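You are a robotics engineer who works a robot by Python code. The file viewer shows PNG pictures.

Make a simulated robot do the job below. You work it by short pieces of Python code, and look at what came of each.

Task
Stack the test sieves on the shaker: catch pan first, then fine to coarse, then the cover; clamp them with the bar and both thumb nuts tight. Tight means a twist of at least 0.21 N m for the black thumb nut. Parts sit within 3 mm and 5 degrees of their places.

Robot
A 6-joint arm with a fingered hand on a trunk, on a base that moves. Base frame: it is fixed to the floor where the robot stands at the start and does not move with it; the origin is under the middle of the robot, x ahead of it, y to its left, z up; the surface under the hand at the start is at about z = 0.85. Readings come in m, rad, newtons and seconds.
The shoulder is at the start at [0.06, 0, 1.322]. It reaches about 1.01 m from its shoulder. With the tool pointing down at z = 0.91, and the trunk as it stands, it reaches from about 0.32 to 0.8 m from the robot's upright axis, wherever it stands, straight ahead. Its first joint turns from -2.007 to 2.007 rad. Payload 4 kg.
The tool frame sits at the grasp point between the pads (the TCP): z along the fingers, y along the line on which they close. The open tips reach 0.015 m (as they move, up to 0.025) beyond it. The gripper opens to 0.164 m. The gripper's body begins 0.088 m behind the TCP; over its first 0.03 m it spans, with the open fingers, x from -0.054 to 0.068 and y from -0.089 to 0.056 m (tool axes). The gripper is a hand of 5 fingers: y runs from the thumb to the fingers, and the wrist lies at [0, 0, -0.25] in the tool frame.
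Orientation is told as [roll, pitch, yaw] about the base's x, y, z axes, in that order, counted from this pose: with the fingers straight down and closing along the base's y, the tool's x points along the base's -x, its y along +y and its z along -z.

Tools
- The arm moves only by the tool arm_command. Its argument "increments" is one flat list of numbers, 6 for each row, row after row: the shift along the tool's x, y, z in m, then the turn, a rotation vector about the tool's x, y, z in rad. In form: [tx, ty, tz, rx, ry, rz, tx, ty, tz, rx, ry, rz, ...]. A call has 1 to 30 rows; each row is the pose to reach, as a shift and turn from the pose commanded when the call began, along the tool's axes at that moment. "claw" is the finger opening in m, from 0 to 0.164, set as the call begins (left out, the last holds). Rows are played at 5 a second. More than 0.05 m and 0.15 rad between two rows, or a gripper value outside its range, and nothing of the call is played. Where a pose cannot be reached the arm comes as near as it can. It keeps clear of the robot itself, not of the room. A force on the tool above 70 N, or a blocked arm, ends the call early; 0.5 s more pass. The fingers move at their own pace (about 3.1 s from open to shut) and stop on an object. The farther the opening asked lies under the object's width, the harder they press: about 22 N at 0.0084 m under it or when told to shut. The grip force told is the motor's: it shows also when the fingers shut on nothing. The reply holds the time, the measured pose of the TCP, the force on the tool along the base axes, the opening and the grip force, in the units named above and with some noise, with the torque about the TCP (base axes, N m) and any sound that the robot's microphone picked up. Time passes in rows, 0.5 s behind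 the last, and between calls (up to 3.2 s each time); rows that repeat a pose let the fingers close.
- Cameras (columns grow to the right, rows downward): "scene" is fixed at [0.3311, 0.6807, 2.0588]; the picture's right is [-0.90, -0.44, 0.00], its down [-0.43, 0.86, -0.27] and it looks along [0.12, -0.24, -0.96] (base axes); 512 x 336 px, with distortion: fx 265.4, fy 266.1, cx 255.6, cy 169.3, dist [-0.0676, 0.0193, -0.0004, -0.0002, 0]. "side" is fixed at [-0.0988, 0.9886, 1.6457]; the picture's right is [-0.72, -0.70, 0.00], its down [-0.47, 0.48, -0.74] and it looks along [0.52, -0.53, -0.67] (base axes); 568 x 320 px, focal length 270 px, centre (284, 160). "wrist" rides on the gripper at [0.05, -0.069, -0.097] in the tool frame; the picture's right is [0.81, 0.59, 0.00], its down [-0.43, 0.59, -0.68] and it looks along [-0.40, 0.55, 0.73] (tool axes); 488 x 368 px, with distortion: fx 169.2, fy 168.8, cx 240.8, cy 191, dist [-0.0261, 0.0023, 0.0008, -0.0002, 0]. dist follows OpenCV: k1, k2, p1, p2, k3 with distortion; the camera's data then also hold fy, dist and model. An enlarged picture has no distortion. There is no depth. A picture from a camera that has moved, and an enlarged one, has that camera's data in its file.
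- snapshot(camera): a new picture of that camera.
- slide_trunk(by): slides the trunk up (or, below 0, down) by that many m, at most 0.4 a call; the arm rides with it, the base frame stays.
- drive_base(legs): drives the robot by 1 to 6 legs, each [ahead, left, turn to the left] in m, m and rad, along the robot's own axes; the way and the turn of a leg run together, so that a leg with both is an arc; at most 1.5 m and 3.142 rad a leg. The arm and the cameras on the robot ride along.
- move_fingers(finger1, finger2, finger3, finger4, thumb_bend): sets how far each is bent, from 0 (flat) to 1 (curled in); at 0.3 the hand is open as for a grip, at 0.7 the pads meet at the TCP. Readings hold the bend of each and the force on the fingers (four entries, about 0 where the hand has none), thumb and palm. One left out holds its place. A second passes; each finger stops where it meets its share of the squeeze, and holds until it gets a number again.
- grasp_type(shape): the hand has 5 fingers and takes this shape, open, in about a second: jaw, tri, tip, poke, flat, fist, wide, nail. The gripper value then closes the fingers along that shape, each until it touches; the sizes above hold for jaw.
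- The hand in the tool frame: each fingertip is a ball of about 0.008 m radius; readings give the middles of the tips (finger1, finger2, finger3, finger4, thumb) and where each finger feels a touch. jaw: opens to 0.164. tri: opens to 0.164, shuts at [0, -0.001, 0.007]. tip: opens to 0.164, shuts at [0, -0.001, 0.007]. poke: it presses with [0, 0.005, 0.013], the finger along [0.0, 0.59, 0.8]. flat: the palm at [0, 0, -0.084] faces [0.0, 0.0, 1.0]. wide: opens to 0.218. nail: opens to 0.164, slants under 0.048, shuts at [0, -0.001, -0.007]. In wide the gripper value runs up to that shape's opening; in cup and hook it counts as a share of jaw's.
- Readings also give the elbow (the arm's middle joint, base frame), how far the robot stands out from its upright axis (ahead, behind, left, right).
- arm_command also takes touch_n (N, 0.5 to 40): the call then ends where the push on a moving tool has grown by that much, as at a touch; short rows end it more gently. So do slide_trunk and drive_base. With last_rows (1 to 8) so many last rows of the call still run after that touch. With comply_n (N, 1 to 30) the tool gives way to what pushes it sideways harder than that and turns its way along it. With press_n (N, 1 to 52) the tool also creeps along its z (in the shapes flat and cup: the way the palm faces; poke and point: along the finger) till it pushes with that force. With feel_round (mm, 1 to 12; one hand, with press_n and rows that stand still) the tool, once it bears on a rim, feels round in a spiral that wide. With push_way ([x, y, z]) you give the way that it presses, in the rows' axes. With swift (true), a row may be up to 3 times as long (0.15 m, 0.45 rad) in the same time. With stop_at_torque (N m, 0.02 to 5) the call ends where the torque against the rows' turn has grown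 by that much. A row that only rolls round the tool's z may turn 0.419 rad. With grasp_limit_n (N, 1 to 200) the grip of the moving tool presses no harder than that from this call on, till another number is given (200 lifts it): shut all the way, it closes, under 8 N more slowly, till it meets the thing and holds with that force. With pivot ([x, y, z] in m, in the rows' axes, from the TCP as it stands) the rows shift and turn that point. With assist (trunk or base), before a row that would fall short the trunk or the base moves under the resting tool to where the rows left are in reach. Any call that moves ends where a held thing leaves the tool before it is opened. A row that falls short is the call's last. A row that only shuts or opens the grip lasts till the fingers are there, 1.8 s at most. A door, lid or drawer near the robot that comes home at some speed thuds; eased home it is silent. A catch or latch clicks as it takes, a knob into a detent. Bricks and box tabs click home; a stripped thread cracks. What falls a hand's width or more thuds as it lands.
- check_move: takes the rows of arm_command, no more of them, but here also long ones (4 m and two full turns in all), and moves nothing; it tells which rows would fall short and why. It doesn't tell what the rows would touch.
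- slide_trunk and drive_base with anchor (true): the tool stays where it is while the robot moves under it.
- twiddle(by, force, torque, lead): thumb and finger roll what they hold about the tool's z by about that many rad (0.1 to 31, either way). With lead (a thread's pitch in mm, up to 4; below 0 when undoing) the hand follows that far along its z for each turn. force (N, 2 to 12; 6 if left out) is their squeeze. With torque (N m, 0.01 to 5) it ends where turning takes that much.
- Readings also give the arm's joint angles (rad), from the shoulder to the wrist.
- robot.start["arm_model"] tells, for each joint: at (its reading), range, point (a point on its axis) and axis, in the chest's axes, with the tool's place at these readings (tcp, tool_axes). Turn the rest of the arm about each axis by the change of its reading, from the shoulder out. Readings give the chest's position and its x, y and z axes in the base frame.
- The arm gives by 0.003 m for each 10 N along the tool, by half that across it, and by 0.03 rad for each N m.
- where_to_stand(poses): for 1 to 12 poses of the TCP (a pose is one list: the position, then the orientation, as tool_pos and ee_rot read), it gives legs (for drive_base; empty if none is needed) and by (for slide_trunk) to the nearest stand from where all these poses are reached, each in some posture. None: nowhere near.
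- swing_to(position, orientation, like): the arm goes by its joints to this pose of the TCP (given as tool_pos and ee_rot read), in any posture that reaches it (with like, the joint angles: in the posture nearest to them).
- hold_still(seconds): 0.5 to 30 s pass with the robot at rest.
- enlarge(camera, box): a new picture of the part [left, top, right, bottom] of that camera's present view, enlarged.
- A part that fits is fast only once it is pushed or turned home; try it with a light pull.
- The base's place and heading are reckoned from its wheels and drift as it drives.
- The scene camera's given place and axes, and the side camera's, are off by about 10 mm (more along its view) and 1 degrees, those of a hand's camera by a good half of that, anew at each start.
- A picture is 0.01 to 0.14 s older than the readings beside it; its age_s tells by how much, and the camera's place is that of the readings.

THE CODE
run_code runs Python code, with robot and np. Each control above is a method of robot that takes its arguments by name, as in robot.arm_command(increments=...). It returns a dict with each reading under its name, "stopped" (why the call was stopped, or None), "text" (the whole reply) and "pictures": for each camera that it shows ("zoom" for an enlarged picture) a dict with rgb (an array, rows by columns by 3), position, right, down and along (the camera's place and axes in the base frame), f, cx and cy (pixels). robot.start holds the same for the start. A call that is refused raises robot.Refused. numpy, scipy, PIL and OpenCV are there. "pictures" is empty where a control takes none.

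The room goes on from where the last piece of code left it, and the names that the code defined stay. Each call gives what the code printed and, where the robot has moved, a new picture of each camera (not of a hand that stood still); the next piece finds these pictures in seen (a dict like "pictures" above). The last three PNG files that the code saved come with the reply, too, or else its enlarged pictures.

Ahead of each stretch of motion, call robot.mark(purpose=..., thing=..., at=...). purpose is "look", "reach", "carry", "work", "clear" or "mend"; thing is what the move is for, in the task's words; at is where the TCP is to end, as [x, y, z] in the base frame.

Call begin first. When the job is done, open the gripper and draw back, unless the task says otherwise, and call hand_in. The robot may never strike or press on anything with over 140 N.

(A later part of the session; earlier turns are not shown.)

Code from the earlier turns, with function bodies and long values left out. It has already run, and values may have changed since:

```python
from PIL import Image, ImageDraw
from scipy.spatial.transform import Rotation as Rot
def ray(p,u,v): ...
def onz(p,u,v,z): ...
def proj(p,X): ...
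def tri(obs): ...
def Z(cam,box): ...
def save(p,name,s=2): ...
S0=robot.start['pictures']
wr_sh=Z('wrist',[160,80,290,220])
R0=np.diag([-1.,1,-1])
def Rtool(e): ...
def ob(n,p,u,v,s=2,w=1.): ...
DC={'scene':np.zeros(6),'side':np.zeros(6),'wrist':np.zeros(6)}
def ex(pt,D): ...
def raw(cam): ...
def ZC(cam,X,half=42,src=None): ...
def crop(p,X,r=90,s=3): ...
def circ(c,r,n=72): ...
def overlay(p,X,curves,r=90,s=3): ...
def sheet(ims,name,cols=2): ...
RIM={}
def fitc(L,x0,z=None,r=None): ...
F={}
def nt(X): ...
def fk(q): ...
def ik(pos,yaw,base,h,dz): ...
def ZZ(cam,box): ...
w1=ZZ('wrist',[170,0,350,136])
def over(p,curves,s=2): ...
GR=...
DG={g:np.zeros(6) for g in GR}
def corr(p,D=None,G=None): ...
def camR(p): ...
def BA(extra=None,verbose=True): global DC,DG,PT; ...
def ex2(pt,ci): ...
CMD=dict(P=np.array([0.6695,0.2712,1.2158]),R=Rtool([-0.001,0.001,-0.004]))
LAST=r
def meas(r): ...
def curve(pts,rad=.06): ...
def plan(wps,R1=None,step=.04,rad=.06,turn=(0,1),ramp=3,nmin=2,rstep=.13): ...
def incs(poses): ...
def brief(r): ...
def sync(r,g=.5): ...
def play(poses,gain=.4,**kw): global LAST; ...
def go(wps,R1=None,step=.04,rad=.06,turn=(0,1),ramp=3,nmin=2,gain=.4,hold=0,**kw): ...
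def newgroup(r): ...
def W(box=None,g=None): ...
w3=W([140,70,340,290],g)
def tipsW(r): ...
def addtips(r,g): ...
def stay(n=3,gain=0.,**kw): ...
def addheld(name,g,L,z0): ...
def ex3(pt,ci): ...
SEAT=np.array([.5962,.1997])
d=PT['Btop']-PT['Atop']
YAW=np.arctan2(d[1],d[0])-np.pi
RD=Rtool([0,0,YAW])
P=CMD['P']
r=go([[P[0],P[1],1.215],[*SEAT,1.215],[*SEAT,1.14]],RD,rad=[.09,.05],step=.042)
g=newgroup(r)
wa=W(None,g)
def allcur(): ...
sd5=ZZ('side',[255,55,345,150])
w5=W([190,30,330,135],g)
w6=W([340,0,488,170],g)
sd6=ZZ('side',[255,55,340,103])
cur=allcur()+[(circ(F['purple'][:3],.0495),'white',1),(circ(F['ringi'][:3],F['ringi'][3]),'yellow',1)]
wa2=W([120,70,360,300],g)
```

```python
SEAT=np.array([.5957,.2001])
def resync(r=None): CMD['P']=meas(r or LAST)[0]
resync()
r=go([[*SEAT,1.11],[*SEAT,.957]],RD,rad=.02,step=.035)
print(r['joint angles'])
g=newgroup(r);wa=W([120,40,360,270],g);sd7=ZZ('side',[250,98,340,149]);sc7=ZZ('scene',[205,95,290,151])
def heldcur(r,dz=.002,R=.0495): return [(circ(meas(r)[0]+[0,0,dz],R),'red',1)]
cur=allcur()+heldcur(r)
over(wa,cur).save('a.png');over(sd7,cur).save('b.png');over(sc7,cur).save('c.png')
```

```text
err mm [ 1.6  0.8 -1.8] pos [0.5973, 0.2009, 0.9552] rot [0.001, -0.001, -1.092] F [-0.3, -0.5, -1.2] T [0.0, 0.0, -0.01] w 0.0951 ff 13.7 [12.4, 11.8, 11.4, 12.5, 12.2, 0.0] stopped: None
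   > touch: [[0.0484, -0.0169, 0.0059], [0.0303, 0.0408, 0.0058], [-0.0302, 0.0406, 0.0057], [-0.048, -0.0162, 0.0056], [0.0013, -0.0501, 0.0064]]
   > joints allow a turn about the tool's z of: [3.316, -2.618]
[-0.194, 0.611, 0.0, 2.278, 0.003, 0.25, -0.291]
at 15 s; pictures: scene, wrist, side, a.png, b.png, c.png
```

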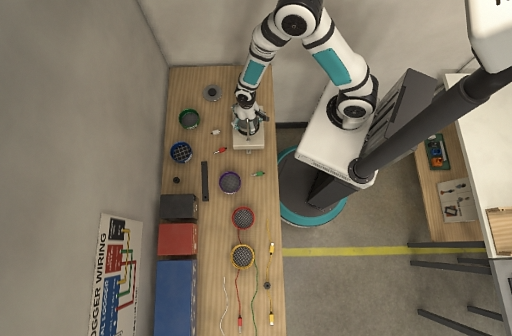

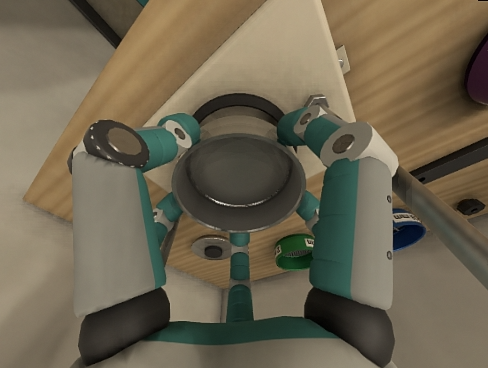

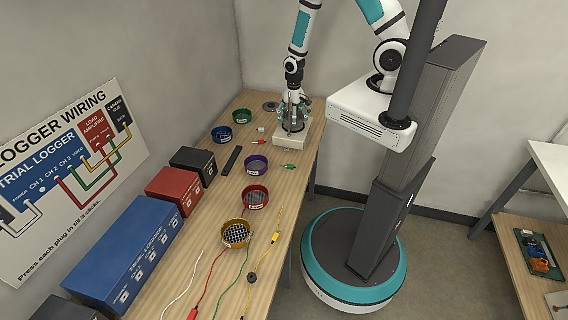

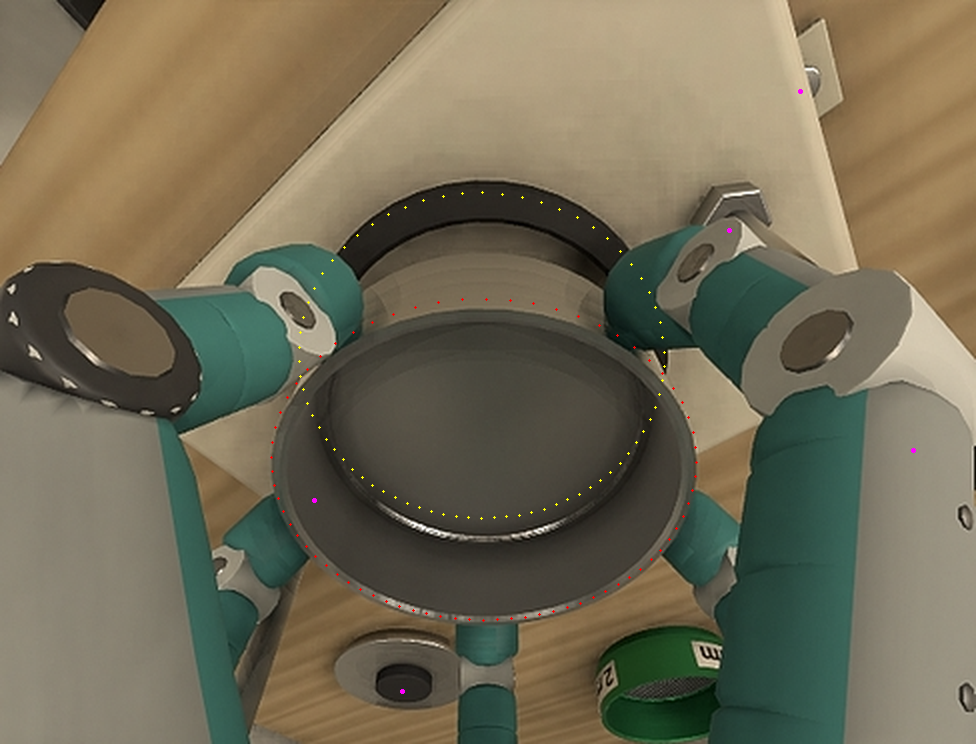

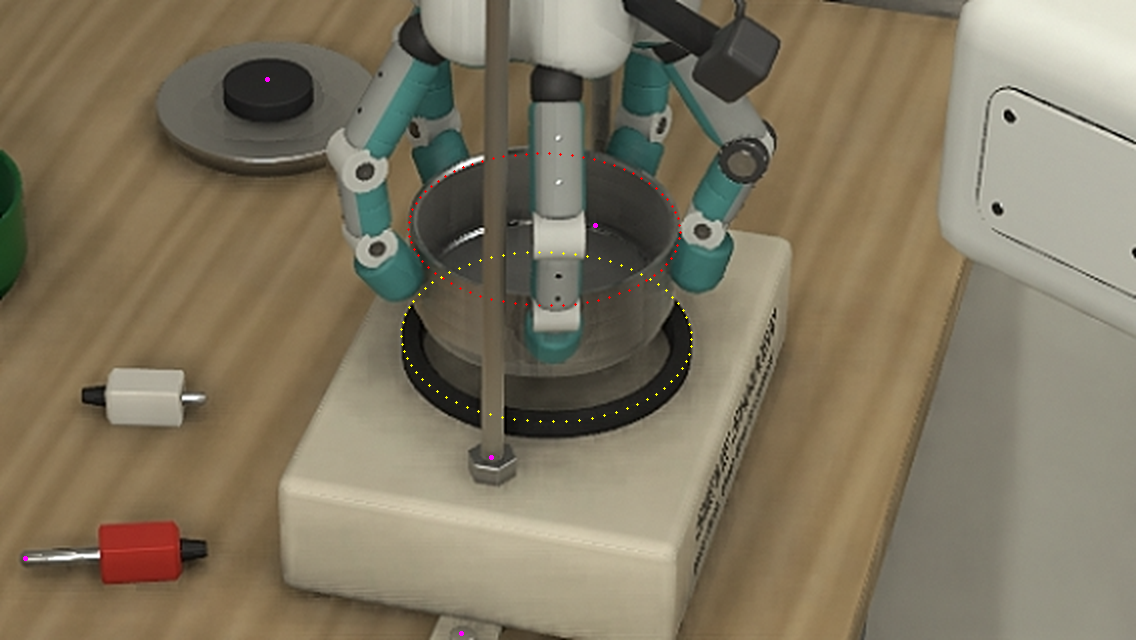

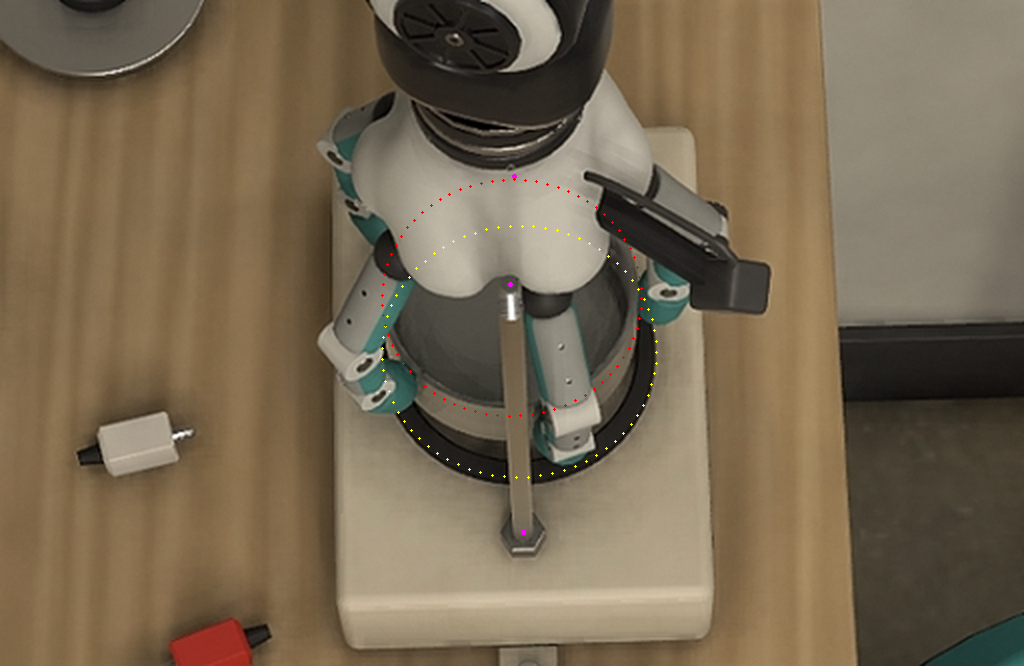

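```python
for g_,p in((0,wr_sh),(1,w1),(2,w3),(4,w5),(5,wa)):
    print(g_,GR[g_]['R'].T@(p['position']-GR[g_]['P']),GR[g_]['R'].T@p['along'],GR[g_]['R'].T@p['right'])
print(r['pictures']['wrist']['position'] if 'wrist' in r['pictures'] else None,wa['position'])
w7=W([180,60,340,180],g)
over(w7,allcur()+[(circ(F['ringi'][:3],F['ringi'][3]),'yellow',1)]).save('a.png')
```

```text
0 [ 0.0487 -0.0686 -0.0977] [-0.3963  0.5475  0.737 ] [ 0.8094  0.5873 -0.0011]
1 [ 0.0504 -0.0684 -0.0962] [-0.4     0.5467  0.7356] [0.8083 0.5888 0.0019]
2 [ 0.0506 -0.0699 -0.098 ] [-0.3994  0.5472  0.7356] [0.8081 0.589  0.0008]
4 [ 0.0517 -0.0687 -0.0985] [-0.3987  0.5468  0.7361] [ 0.8074  0.5899 -0.0006]
5 [ 0.0509 -0.0684 -0.0985] [-0.4008  0.5457  0.7359] [0.8066 0.591  0.0009]
None [0.513  0.2146 1.0536]
at 15 s; pictures: a.png
```

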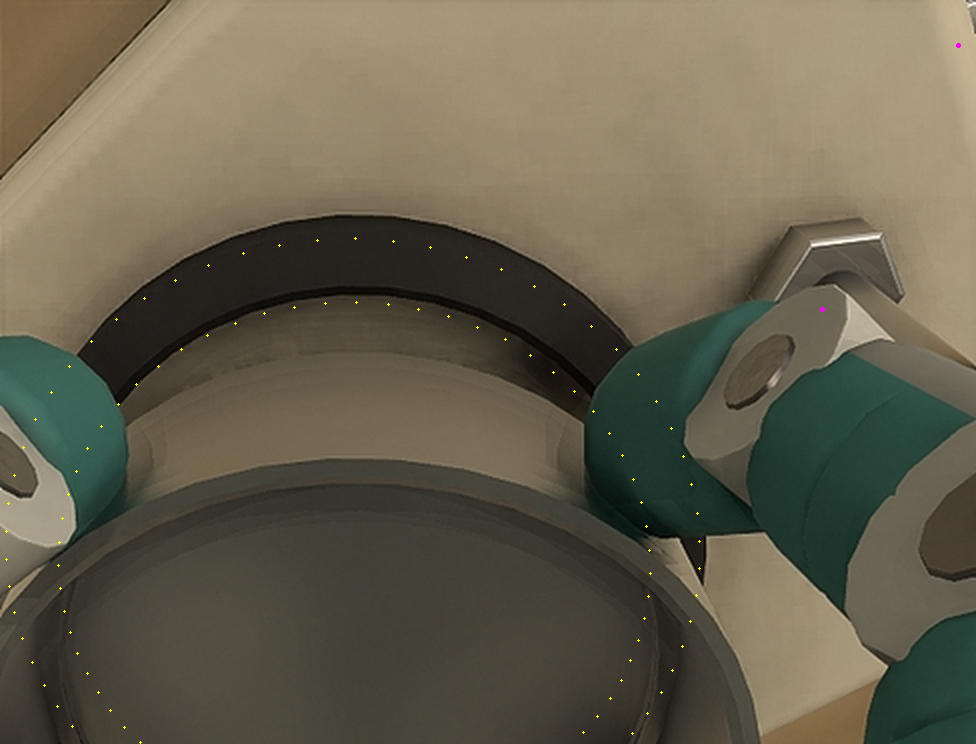

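```python
def mag(p,box,s=5,curves=(),grid=True):
    im=Image.fromarray(np.asarray(p['rgb']).astype(np.uint8)).crop(box);im=im.resize((im.width*s,im.height*s),Image.BICUBIC);d=ImageDraw.Draw(im)
    for cv,col,rad in curves:
        for u,v in proj(corr(p),cv):
            x=(u-box[0])*s;y=(v-box[1])*s;d.ellipse([x-rad,y-rad,x+rad,y+rad],fill=col)
    return im
mag(sd7,(180,60,380,230)).save('a.png');mag(sc7,(170,110,350,260)).save('b.png')
```

```text
at 15 s; pictures: a.png, b.png
```

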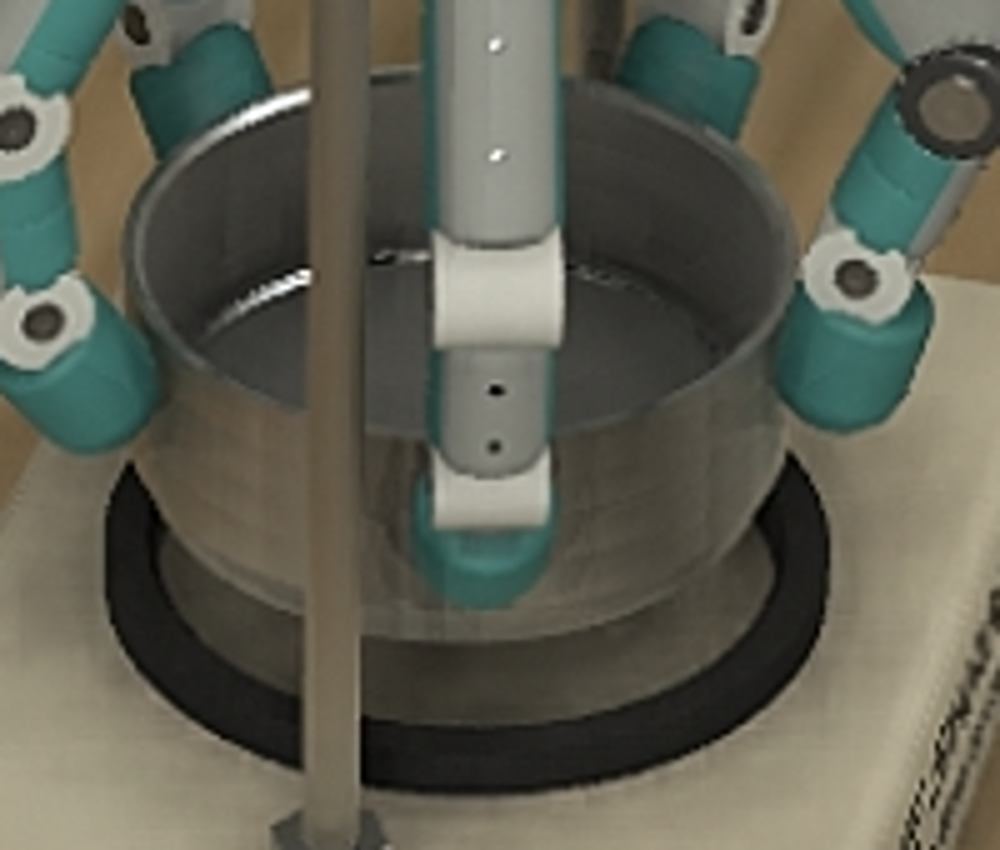

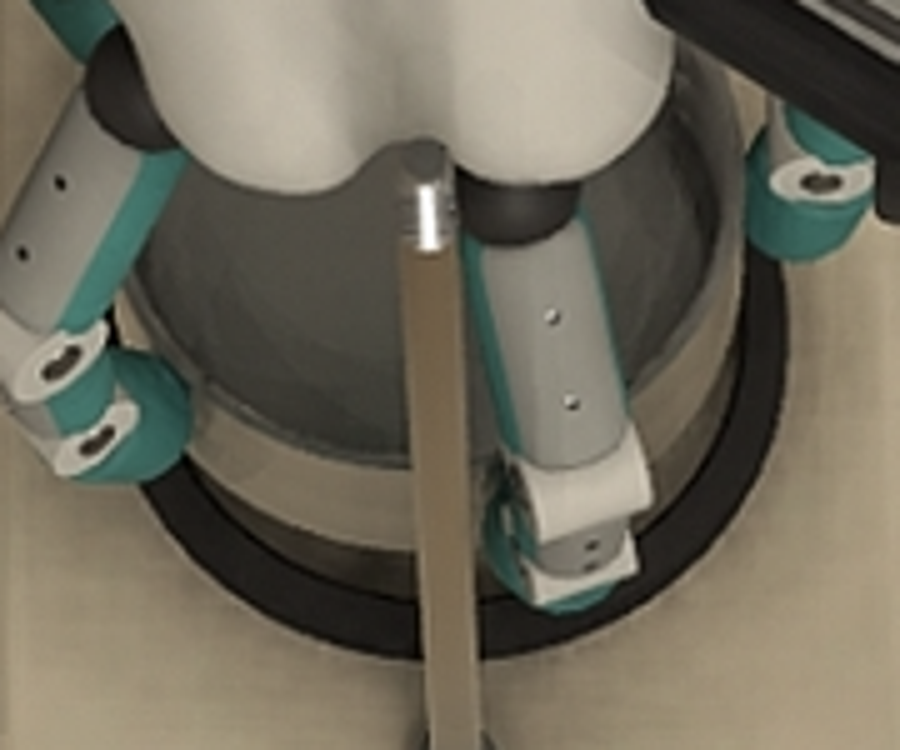

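```python
def mp(p,box,s,pts): return [(p,box[0]+x/s,box[1]+y/s) for x,y in pts]
addheld('panH3',g,mp(sd7,(180,60),5,[(123,250),(803,255),(400,66),(400,437)])+mp(sc7,(170,110),5,[(400,470),(250,425),(680,345),(125,290)])+[(wa,x/2,y/2) for x,y in((272,465),(697,465),(487,309),(487,625))],.958)
RIM['ringi']+=mp(w7,(0,0),2,[(356,287),(200,333),(520,333)])+mp(sd7,(180,60),5,[(460,727)])+mp(sc7,(170,110),5,[(410,597)])
RIM['ringo']+=mp(w7,(0,0),2,[(706,565)])+mp(sd7,(180,60),5,[(104,545),(830,550)])
ob('knob',wa,403,684,w=.4)
import io,contextlib
def BAq(show,ex=None):
    b=io.StringIO()
    with contextlib.redirect_stdout(b): BA(ex or ex3)
    L=b.getvalue().split('\n');print(DC,DG[max(DG)]);print('\n'.join(l for l in L if l.startswith(show)))
BAq(('pan','ring','A','B','tcp','knob'))
```

```text
{'scene': array([-0.0012, -0.002 ,  0.0129,  0.0008,  0.0086,  0.0108]), 'side': array([-0.0027, -0.0075, -0.    , -0.0119,  0.0059,  0.0074]), 'wrist': array([ 0.0015, -0.0037,  0.0003,  0.0087, -0.0047,  0.0055])} [ 0.0007 -0.0008  0.0005 -0.0002 -0.0007  0.0001]
Abase [0.6311 0.1319 0.9087] [[0.3, 0.1], [0.0, -0.6], [-0.1, -0.2], [-0.1, 0.4], [1.3, 0.4], [0.2, -0.0]]
Atop [0.6309 0.1322 1.1205] [[-0.3, 0.1], [0.2, -0.1], [0.3, -0.6], [-0.1, -0.1]]
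Bbase [0.56   0.269  0.9087] [[0.4, 0.5], [-0.2, -0.3], [-0.1, 0.9], [0.3, 0.7], [0.0, -0.4], [-1.5, 0.0]]
Btop [0.5599 0.269  1.1207] [[-0.2, 0.1], [0.0, 0.1], [-0.1, -0.3]]
knob [0.8501 0.0986 0.8678] [[0.1, -0.2], [-0.0, 0.4], [0.1, 2.2]]
tcp_3 [ 0.6992 -0.0008  0.8902] []
tcp_4 [0.5936 0.1985 1.1447] []
tcp_5 [0.598  0.2001 0.9607] []
pan [0.6993 0.0003 0.8865 0.0495] [-0.1 -0.4  0.   0.  -0.3 -0.7 -1.2  0.2 -0.1 -0.2 -0.2]
panH [ 0.6987 -0.0009  0.886   0.0496] [ 0.9  0.1  0.5 -0.4 -0.  -0.3  0.2  0.3]
panH2 [0.5939 0.199  1.1424 0.0497] [-0.1  0.4  0.6  1.9 -0.3  0.5 -0.5  0.3]
panH3 [0.5983 0.2    0.9596 0.0493] [-0.   0.6 -0.  -0.  -0.  -0.  -1.1  0.  -0.3 -0.  -0.3 -0.2]
ringi [0.5949 0.2007 0.9096 0.0467] [ 0.3 -0.3 -0.2 -1.2 -0.4  0.3 -0.2 -0.8 -0.3  0.1  1.   0.2  0.7  0.4  0.4 -0.1 -0.1  0.3 -0.2]
ringo [0.5953 0.2004 0.9098 0.0544] [-0.6 -0.3  0.1  0.3  0.5  0.1 -0.  -0.4  0.5 -0.  -0.3  0.1  0.  -0.4  0.3  0.  -0.   0. ]
at 15 s; pictures: none, as the robot has not moved
```

```python
def lower(dxy,dz,first=.008,step=.004,touch=4,**kw):
    P=CMD['P'].copy();R=CMD['R'];ps=[(P+[dxy[0]*.6,dxy[1]*.6,-first*.5],R),(P+[dxy[0],dxy[1],-first],R)]
    n=int(np.ceil((dz-first)/step))
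    ps+=[(P+[dxy[0],dxy[1],-first-(dz-first)*(i+1)/n],R) for i in range(n)]
    return play(ps,touch_n=touch,**kw)
r=lower([-.0032,.0005],.027)
def camTCP(p):
    M=camR(p);a=np.radians(42.6);Mt=np.array([[.808,.589,0],[0,0,0],[-.589*np.sin(a),.808*np.sin(a),np.cos(a)]]);Mt[1]=np.cross(Mt[2],Mt[0]);R=M.T@Mt
    return p['position']-R@np.array([.0503,-.0688,-.0976]),Rot.from_matrix(R@R0).as_euler('xyz')
g=newgroup(r);wa=W([120,40,360,270],g);print(camTCP(wa));sd7=ZZ('side',[250,98,340,149]);sc7=ZZ('scene',[205,95,290,151])
cur=[(circ([.5951,.2005,.9395],.0495),'red',1)]
over(wa,cur).save('a.png');mag(sd7,(180,60,380,230),5,cur).save('b.png');mag(sc7,(170,110,350,260),5,cur).save('c.png')
```

```text
err mm [ 1.4 -0.8  7.2] pos [0.5945, 0.2001, 0.9365] rot [0.001, -0.001, -1.092] F [0.7, -0.3, 0.0] T [0.01, 0.01, -0.01] w 0.0951 ff 14.3 [12.9, 11.7, 11.9, 12.5, 12.0, 0.0] stopped: stopped in row 7: the force on the tool changed by as much as was asked; the commanded pose now lies on the row's line, as far along as the tool got
   > touch: [[0.0478, -0.0167, 0.0061], [0.0303, 0.0401, 0.0066], [-0.0304, 0.0402, 0.0061], [-0.0484, -0.0158, 0.0067], [0.0011, -0.0515, 0.0058]]
   > joints allow a turn about the tool's z of: [3.316, -2.618]
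   > stopped in row 7: the force on the tool changed by as much as was asked; the commanded pose now lies on the row's line, as far along as the tool got
(array([0.5934, 0.2017, 0.9361]), array([ 0.003 ,  0.001 , -1.0929]))
at 17 s; pictures: scene, wrist, side, a.png, b.png, c.png
```

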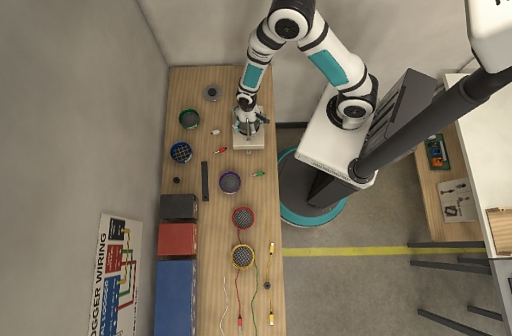

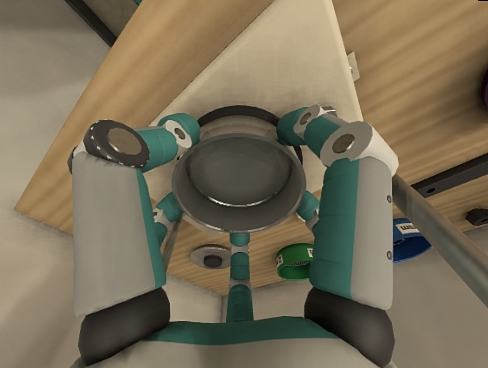

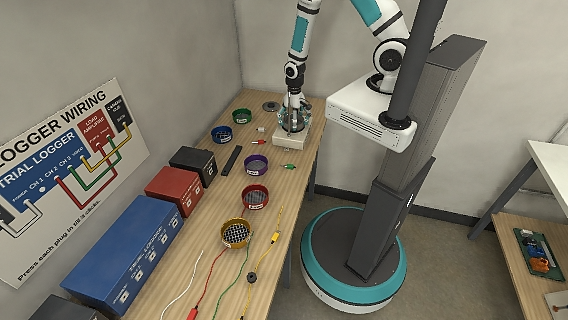

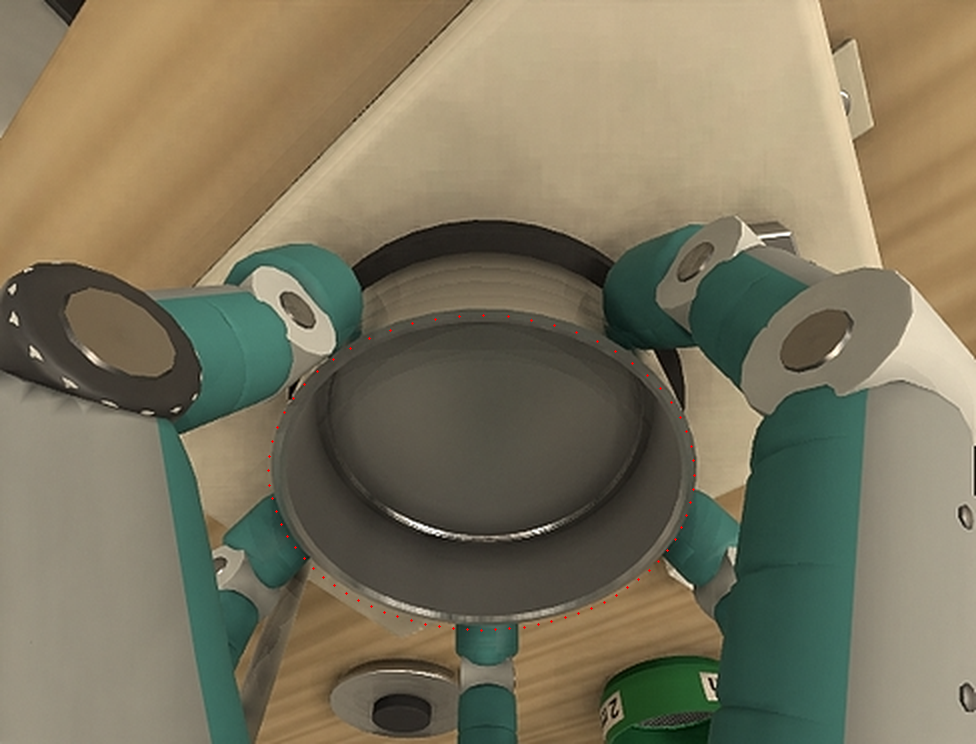

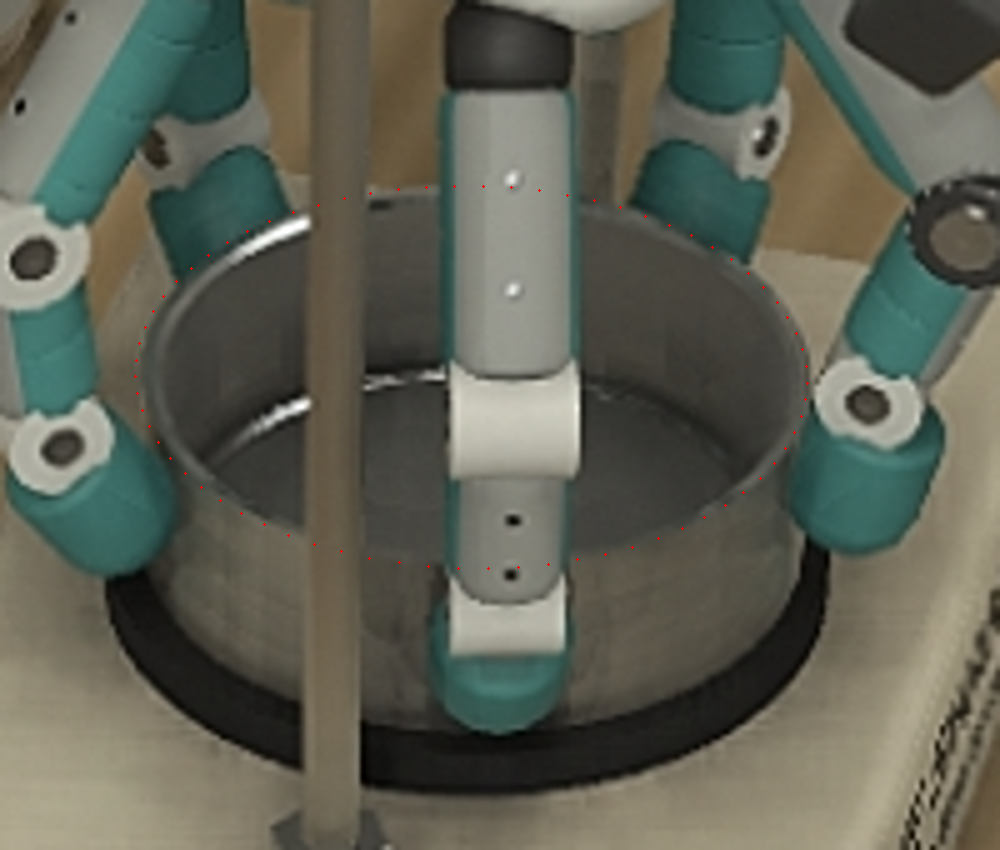

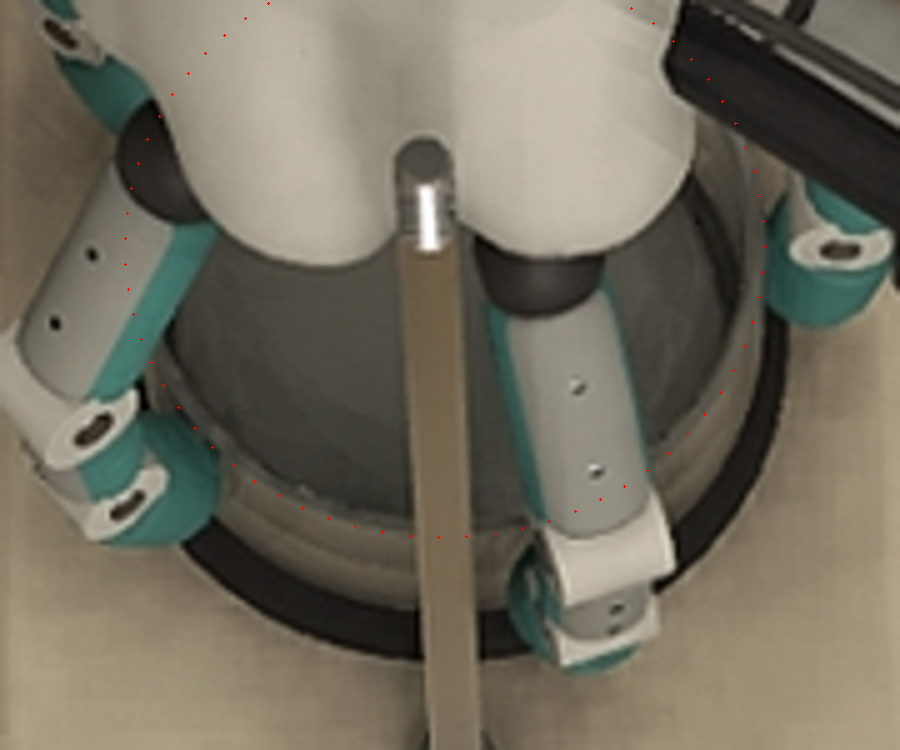

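```python
def release_and_fetch(name,label,claw=.12,zg=.885,zhi=1.2,prev=None,R1=None):
    P=CMD['P'].copy();c=F[name][:2]
    robot.mark(purpose='clear',thing=prev,at=[P[0],P[1],1.16])
    ps=[(P,CMD['R'])]*3+plan([[P[0],P[1],zhi],[*c,zhi],[*c,zg]],RD if R1 is None else R1,step=.046,rad=[.05,.12])
    print(len(ps));return ps
c=F['purple'][:2]
robot.mark(purpose='clear',thing='catch pan',at=[*CMD['P'][:2],.9365])
r=stay(2,claw=.12)
robot.mark(purpose='reach',thing='1 mm sieve',at=[*c,.885])
P=CMD['P'].copy()
r=go([[P[0],P[1],1.2],[*c,1.2],[*c,.885]],RD,step=.045,rad=[.05,.13])
g=newgroup(r);wa=W([120,70,360,300],g);print(camTCP(wa))
over(wa,[(circ(F['purple'][:3],.0495),'red',1)]).save('a.png')
sd8=ZZ('side',[250,98,340,149]);sc8=ZZ('scene',[205,95,290,151])
cur=[(circ([.5951,.2005,.9395],.0495),'red',1)]
mag(sd8,(180,60,380,230),5,cur).save('b.png');mag(sc8,(170,90,350,260),5,cur).save('c.png')
```

```text
err mm [-0.3 -0.1  0. ] pos [0.5942, 0.2, 0.9365] rot [0.001, -0.001, -1.092] F [0.9, -0.3, 0.6] T [0.02, 0.01, -0.01] w 0.1188 ff 0.0 [0.1, 0.0, 0.1, 0.0, 0.0, 0.1] stopped: None
   > mean force: [0.24, 0.07, 0.23]
   > joints allow a turn about the tool's z of: [3.316, -2.618]
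err mm [ 0.   1.3 -2.7] pos [0.5499, 0.4807, 0.8823] rot [0.001, -0.001, -1.092] F [0.4, 0.5, 0.2] T [-0.01, -0.01, 0.0] w 0.1188 ff 0.0 [0.0, 0.0, 0.0, 0.1, 0.1, 0.1] stopped: None
   > joints allow a turn about the tool's z of: [2.618, -3.316]
(array([0.5498, 0.4802, 0.8819]), array([ 0.0004, -0.0003, -1.0933]))
at 24 s; pictures: scene, wrist, side, a.png, b.png, c.png
```

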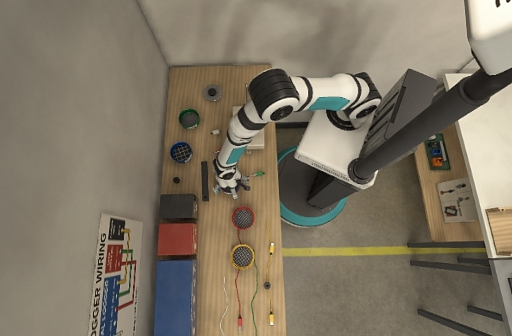

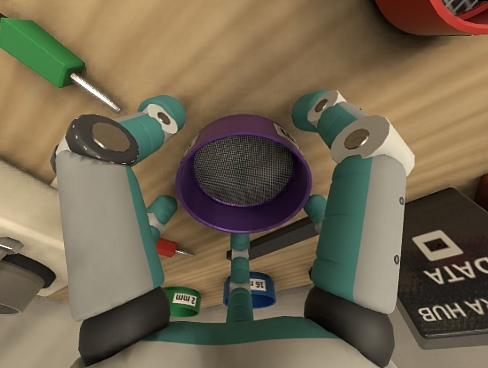

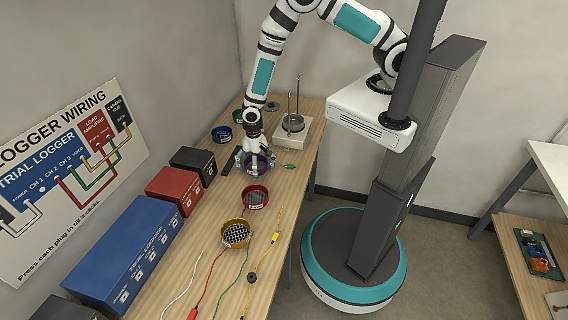

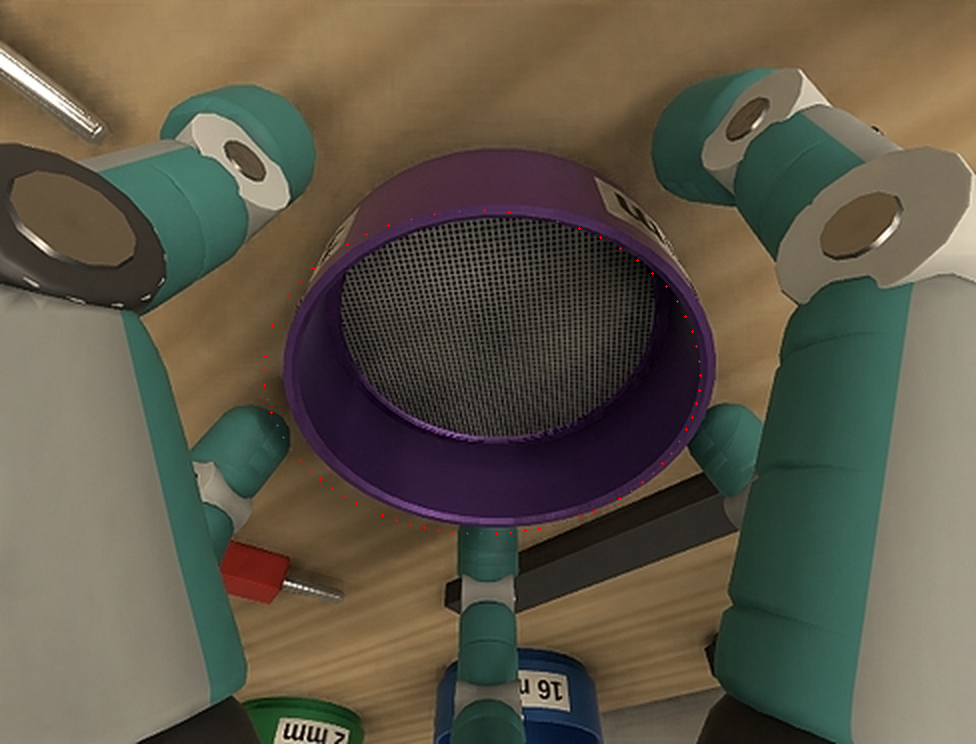

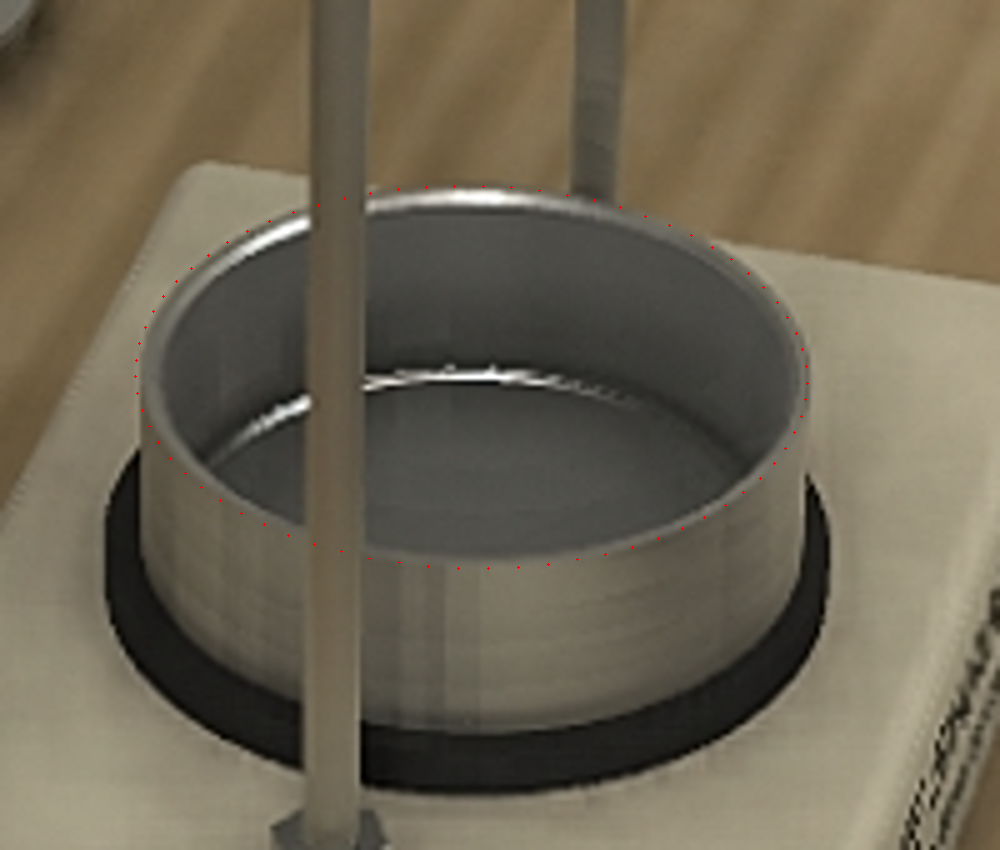

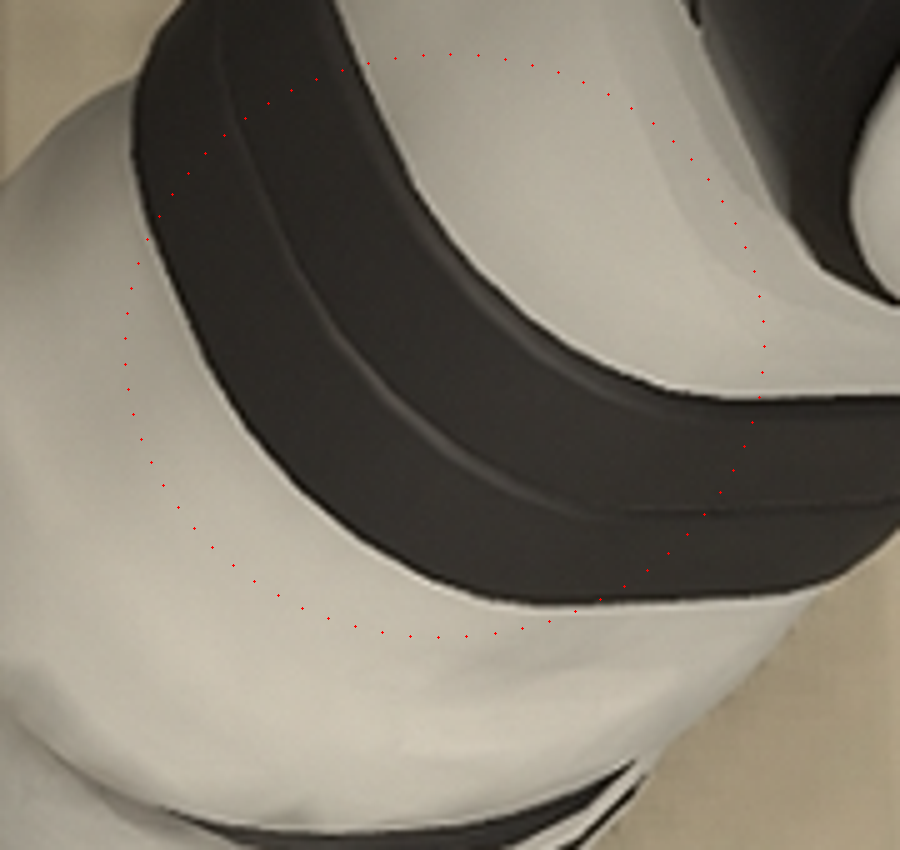

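```python
RIM['purple']+=[(wa,x/2,y/2) for x,y in((284,370),(716,365),(500,204),(495,526))]
ob('redtip',wa,340,596,w=.6);ob('grtip',wa,98,128,w=.3)
BAq(('pan','ring','A','B','tcp','knob','purple','red','green','yellow','blue','cover','nut','h'))
print(DG)
def toolcam(p):
    # the wrist picture's camera expressed in the tool frame (fixed mount)
    q=dict(p);q.pop('_M',None);a=np.radians(42.6);Mt=np.array([[.808,.589,0],[0,0,0],[-.589*np.sin(a),.808*np.sin(a),np.cos(a)]]);Mt[1]=np.cross(Mt[2],Mt[0])
    q['position']=np.array([.0503,-.0688,-.0976]);q['right'],q['down'],q['along']=Mt;q['g']=None;return q
def fit_tool(p,pts,s=2,r=.0494,z0=-.003,z=None):
    q=toolcam(p);return fitc([(q,x/s,y/s) for x,y in pts],np.array([0,0,z0,r]),r=r,z=z)
print('pan held',fit_tool(wa,((271,365),(699,365),(487,209),(487,526))))
print('purple',fit_tool(wa,((284,370),(716,365),(500,204),(495,526))))
```

```text
{'scene': array([-0.0007, -0.0011,  0.0081,  0.0002,  0.0082,  0.0112]), 'side': array([-0.0031, -0.0055, -0.0052, -0.0116,  0.0059,  0.0078]), 'wrist': array([ 0.0012, -0.0039, -0.0002,  0.008 , -0.0044,  0.0059])} [ 0.0001 -0.0016  0.0009 -0.0005 -0.0007  0.0001]
Abase [0.631  0.1321 0.9079] [[0.4, 0.1], [0.0, -0.6], [0.0, -0.1], [0.0, 0.4], [1.4, 0.2], [-0.1, 0.3]]
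Atop [0.6309 0.1323 1.1203] [[-0.4, 0.2], [0.3, -0.0], [0.3, -0.5], [-0.1, 0.0]]
Bbase [0.5597 0.2696 0.9078] [[0.4, 0.3], [-0.2, -0.4], [-0.1, 1.0], [0.3, 0.6], [0.1, -0.5], [-1.4, -0.0]]
Btop [0.5596 0.2695 1.1205] [[-0.3, 0.2], [0.1, 0.1], [-0.1, -0.2]]
h1 [0.7022 0.4547 0.8605] [[-0.2, -0.2], [0.0, -0.1], [-0.0, -0.1], [0.2, 0.4], [-0.1, 0.2]]
h2 [0.6232 0.5888 0.8604] [[0.1, -0.2], [0.4, 0.2], [0.1, 0.6], [0.9, 1.3], [0.0, 0.6]]
knob [0.851  0.0987 0.8668] [[0.1, -0.2], [-0.0, 0.4], [0.3, 2.0]]
nut1 [0.7817 0.5769 0.8678] [[0.0, -0.1], [0.4, 1.5], [0.6, 0.0], [-0.7, 1.4]]
nut2 [0.2119 0.8057 0.8682] [[0.2, 0.1], [0.1, 0.1], [-1.8, 0.3]]
redtip [0.6886 0.3849 0.8564] [[0.6, 0.3], [-0.2, 0.1], [-0.1, 0.1], [-0.1, 0.6], [-0.2, -0.1], [-0.6, 0.8]]
tcp_3 [ 0.6991 -0.0008  0.8898] []
tcp_4 [0.5935 0.1988 1.1447] []
tcp_5 [0.5978 0.2005 0.9603] []
blue [0.824  0.4518 0.8859 0.05  ] [-0.1  0.3  0.  -2.1  0.1 -0.4 -0.   0.7  0.2  0.4  0.4]
cover [0.8499 0.0995 0.8586 0.0496] [-0.1  0.2 -0.3  0.1  0.2 -0.   0.2  0.   0.3 -0.4 -0.2]
green [0.8759 0.284  0.8862 0.0499] [-0.2  0.2 -0.7 -0.3 -0.4 -0.   0.  -0.1  0.3  0.1  1.7]
pan [ 0.6995 -0.      0.8856  0.0497] [-0.1 -0.5  0.   0.  -0.3 -0.7 -1.3  0.3 -0.1 -0.2 -0.2]
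panH [ 0.6987 -0.0009  0.8853  0.0499] [ 1.1  0.1  0.5 -0.2 -0.1 -0.4  0.2  0.3]
panH2 [0.5938 0.1992 1.1423 0.05  ] [-0.   0.3  0.6  1.9 -0.2  0.4 -0.5  0.3]
panH3 [0.5982 0.2004 0.9589 0.0496] [-0.   0.6 -0.2  0.1 -0.  -0.  -1.1  0.  -0.2 -0.1 -0.4  0. ]
purple [0.5497 0.4812 0.886  0.0499] [-0.5  0.6 -0.1  0.4  0.1  0.4  0.7  0.   0.4 -0.  -0.   0.  -0.6 -0.1 -0.7  0.3 -0.4 -0.4]
red [0.4253 0.5985 0.8862 0.0498] [-0.3 -0.1 -0.3  0.1  0.  -0.   0.4 -0. ]
ringi [0.5948 0.2011 0.9086 0.0468] [ 0.3 -0.2 -0.1 -1.2 -0.4  0.3 -0.3 -0.8 -0.3  0.1  0.9  0.3  0.6  0.3  0.4 -0.  -0.1  0.3 -0.2]
ringo [0.5952 0.2008 0.9088 0.0546] [-0.5 -0.3  0.1  0.3  0.5  0.2 -0.  -0.4  0.5 -0.  -0.4  0.1  0.  -0.4  0.3 -0.  -0.   0. ]
yellow [0.3566 0.7445 0.8861 0.0499] [ 0.1 -0.  -0.1  0.2  0.2  0.5 -0.1 -0.5]
{0: array([ 0.0005,  0.0011, -0.    , -0.0013,  0.0021, -0.002 ]), 1: array([-0.0004,  0.0004,  0.    , -0.0011, -0.0002, -0.0006]), 2: array([-0.001 ,  0.0011, -0.0004, -0.0001, -0.001 ,  0.0005]), 3: array([ 0.0002,  0.0003,  0.0002,  0.0001, -0.0001, -0.    ]), 4: array([ 0.0003, -0.0002, -0.0008, -0.0016, -0.0012, -0.0002]), 5: array([ 0.0005, -0.0004,  0.0001, -0.0001, -0.0005,  0.0001]), 6: array([ 0., -0., -0.,  0., -0.,  0.]), 7: array([ 0.0001, -0.0016,  0.0009, -0.0005, -0.0007,  0.0001])}
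pan held (array([-0.0005,  0.    , -0.0026,  0.0494]), array([ 0.2,  0.2, -0.3, -0.2]))
purple (array([ 0.0029,  0.0011, -0.0033,  0.0494]), array([ 0.1,  0.1, -0.2, -0.1]))
at 24 s; pictures: none, as the robot has not moved
```

```python
def grip(dtool,claw=.085,lim=14,n=4):
    P=CMD['P']+CMD['R']@np.array(dtool);return play([(P,CMD['R'])]*n,0.,claw=claw,grasp_limit_n=lim)
r=grip([.0034,.0011,0])
assert .09<r['gripper_width']<.1
SEAT=np.array([.5945,.2005])
def carry(label,zend,zhi=1.215,r0=.12):
    robot.mark(purpose='carry',thing=label,at=[*SEAT,zend-.014]);P=CMD['P'].copy()
    return go([[P[0],P[1],zhi],[*SEAT,zhi],[*SEAT,zend]],RD,rad=[r0,.05],step=.045,ramp=3.5)
r=carry('1 mm sieve',.981)
def inspect(r,zlow,dz=.003):
    global g,wa,sd,sc,bsd,bsc
    g=newgroup(r);wa=W([120,40,360,270],g);print('camTCP',camTCP(wa))
    X=np.r_[SEAT,zlow+.02];sd=ZC('side',X,47);sc=ZC('scene',X,43)
    cur=[(circ([.5949,.2008,zlow],.0498),'yellow',1.5),(circ(meas(r)[0]+[0,0,dz],.0498),'red',1.5)]
    bsd=(174,60,394,260);bsc=(166,76,346,256)
    over(wa,cur[:1]).save('a.png');mag(sd,bsd,5,cur).save('b.png');mag(sc,bsc,5,cur).save('c.png')
inspect(r,.9385)
```

```text
err mm [-1.3 -0.5 -0.4] pos [0.548, 0.483, 0.8835] rot [0.001, -0.001, -1.092] F [0.0, 0.8, -0.3] T [0.0, 0.0, 0.02] w 0.0949 ff 13.8 [11.5, 11.8, 11.9, 11.9, 11.6, 0.0] stopped: None
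   > mean force: [-0.14, 0.34, 0.1]
   > touch: [[0.0479, -0.0155, 0.0063], [0.0297, 0.0412, 0.0066], [-0.0304, 0.0411, 0.0056], [-0.0476, -0.0155, 0.0061], [-0.0009, -0.0501, 0.0055]]
   > joints allow a turn about the tool's z of: [2.618, -3.316]
err mm [-1.6  0.7 -0.3] pos [0.5929, 0.2012, 0.9807] rot [-0.005, 0.002, -1.094] F [0.8, 1.4, -0.4] T [0.03, 0.0, 0.03] w 0.0942 ff 13.8 [11.3, 12.4, 13.4, 13.4, 11.1, 0.0] stopped: None
   > touch: [[0.0469, -0.0168, 0.0056], [0.0289, 0.0411, 0.0063], [-0.0298, 0.0412, 0.0061], [-0.0475, -0.0151, 0.0057], [-0.0006, -0.0495, 0.0062]]
   > joints allow a turn about the tool's z of: [3.316, -2.618]
camTCP (array([0.5933, 0.2008, 0.9799]), array([-0.0036, -0.0006, -1.0931]))
Traceback (most recent call last):
  File "code30", line 18, in <module>
    inspect(r,.9385)
    ~~~~~~~^^^^^^^^^
  File "code30", line 14, in inspect
    X=np.r_[SEAT,zlow+.02];sd=ZC('side',X,47);sc=ZC('scene',X,43)
                              ~~^^^^^^^^^^^^^
  File "code7", line 5, in ZC
    p=corr(src or S0[cam]);u,v=proj(p,X)[0];H,W=p['rgb'].shape[:2]
                                                ~^^^^^^^
KeyError: 'rgb'
at 29 s; pictures: scene, wrist, side, 088_zoom.png
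```

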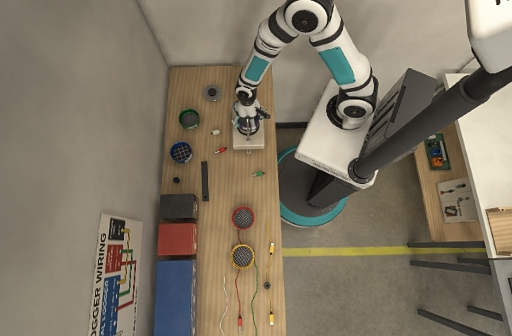

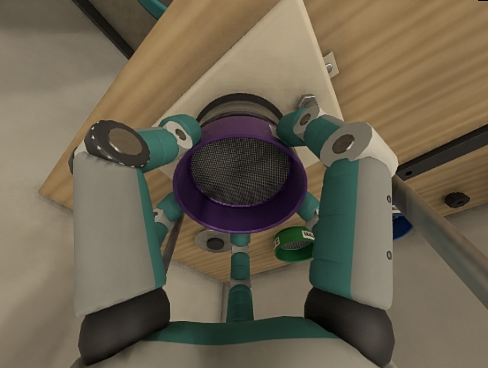

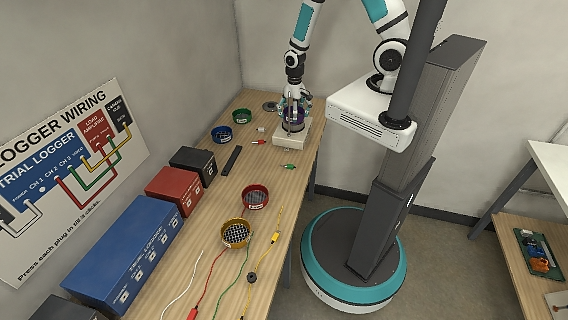

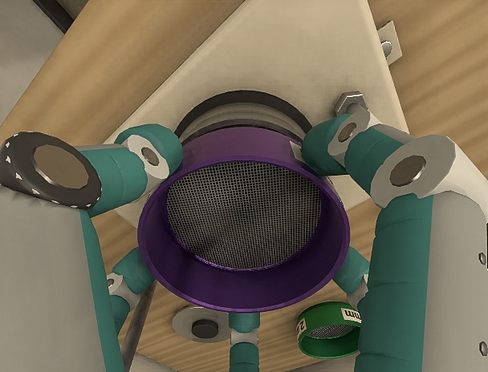

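```python
def ZC(cam,X,half=42):
    u,v=proj(corr(S0[cam]),X)[0];H,W_=S0[cam]['rgb'].shape[:2];hv=half*H/W_
    u=np.clip(u,half,W_-half);v=np.clip(v,hv,H-hv)
    return ZZ(cam,[u-half,v-hv,u+half,v+hv])
inspect(r,.9385)
```

```text
camTCP (array([0.5933, 0.2008, 0.9799]), array([-0.0036, -0.0006, -1.0931]))
at 29 s; pictures: a.png, b.png, c.png
```

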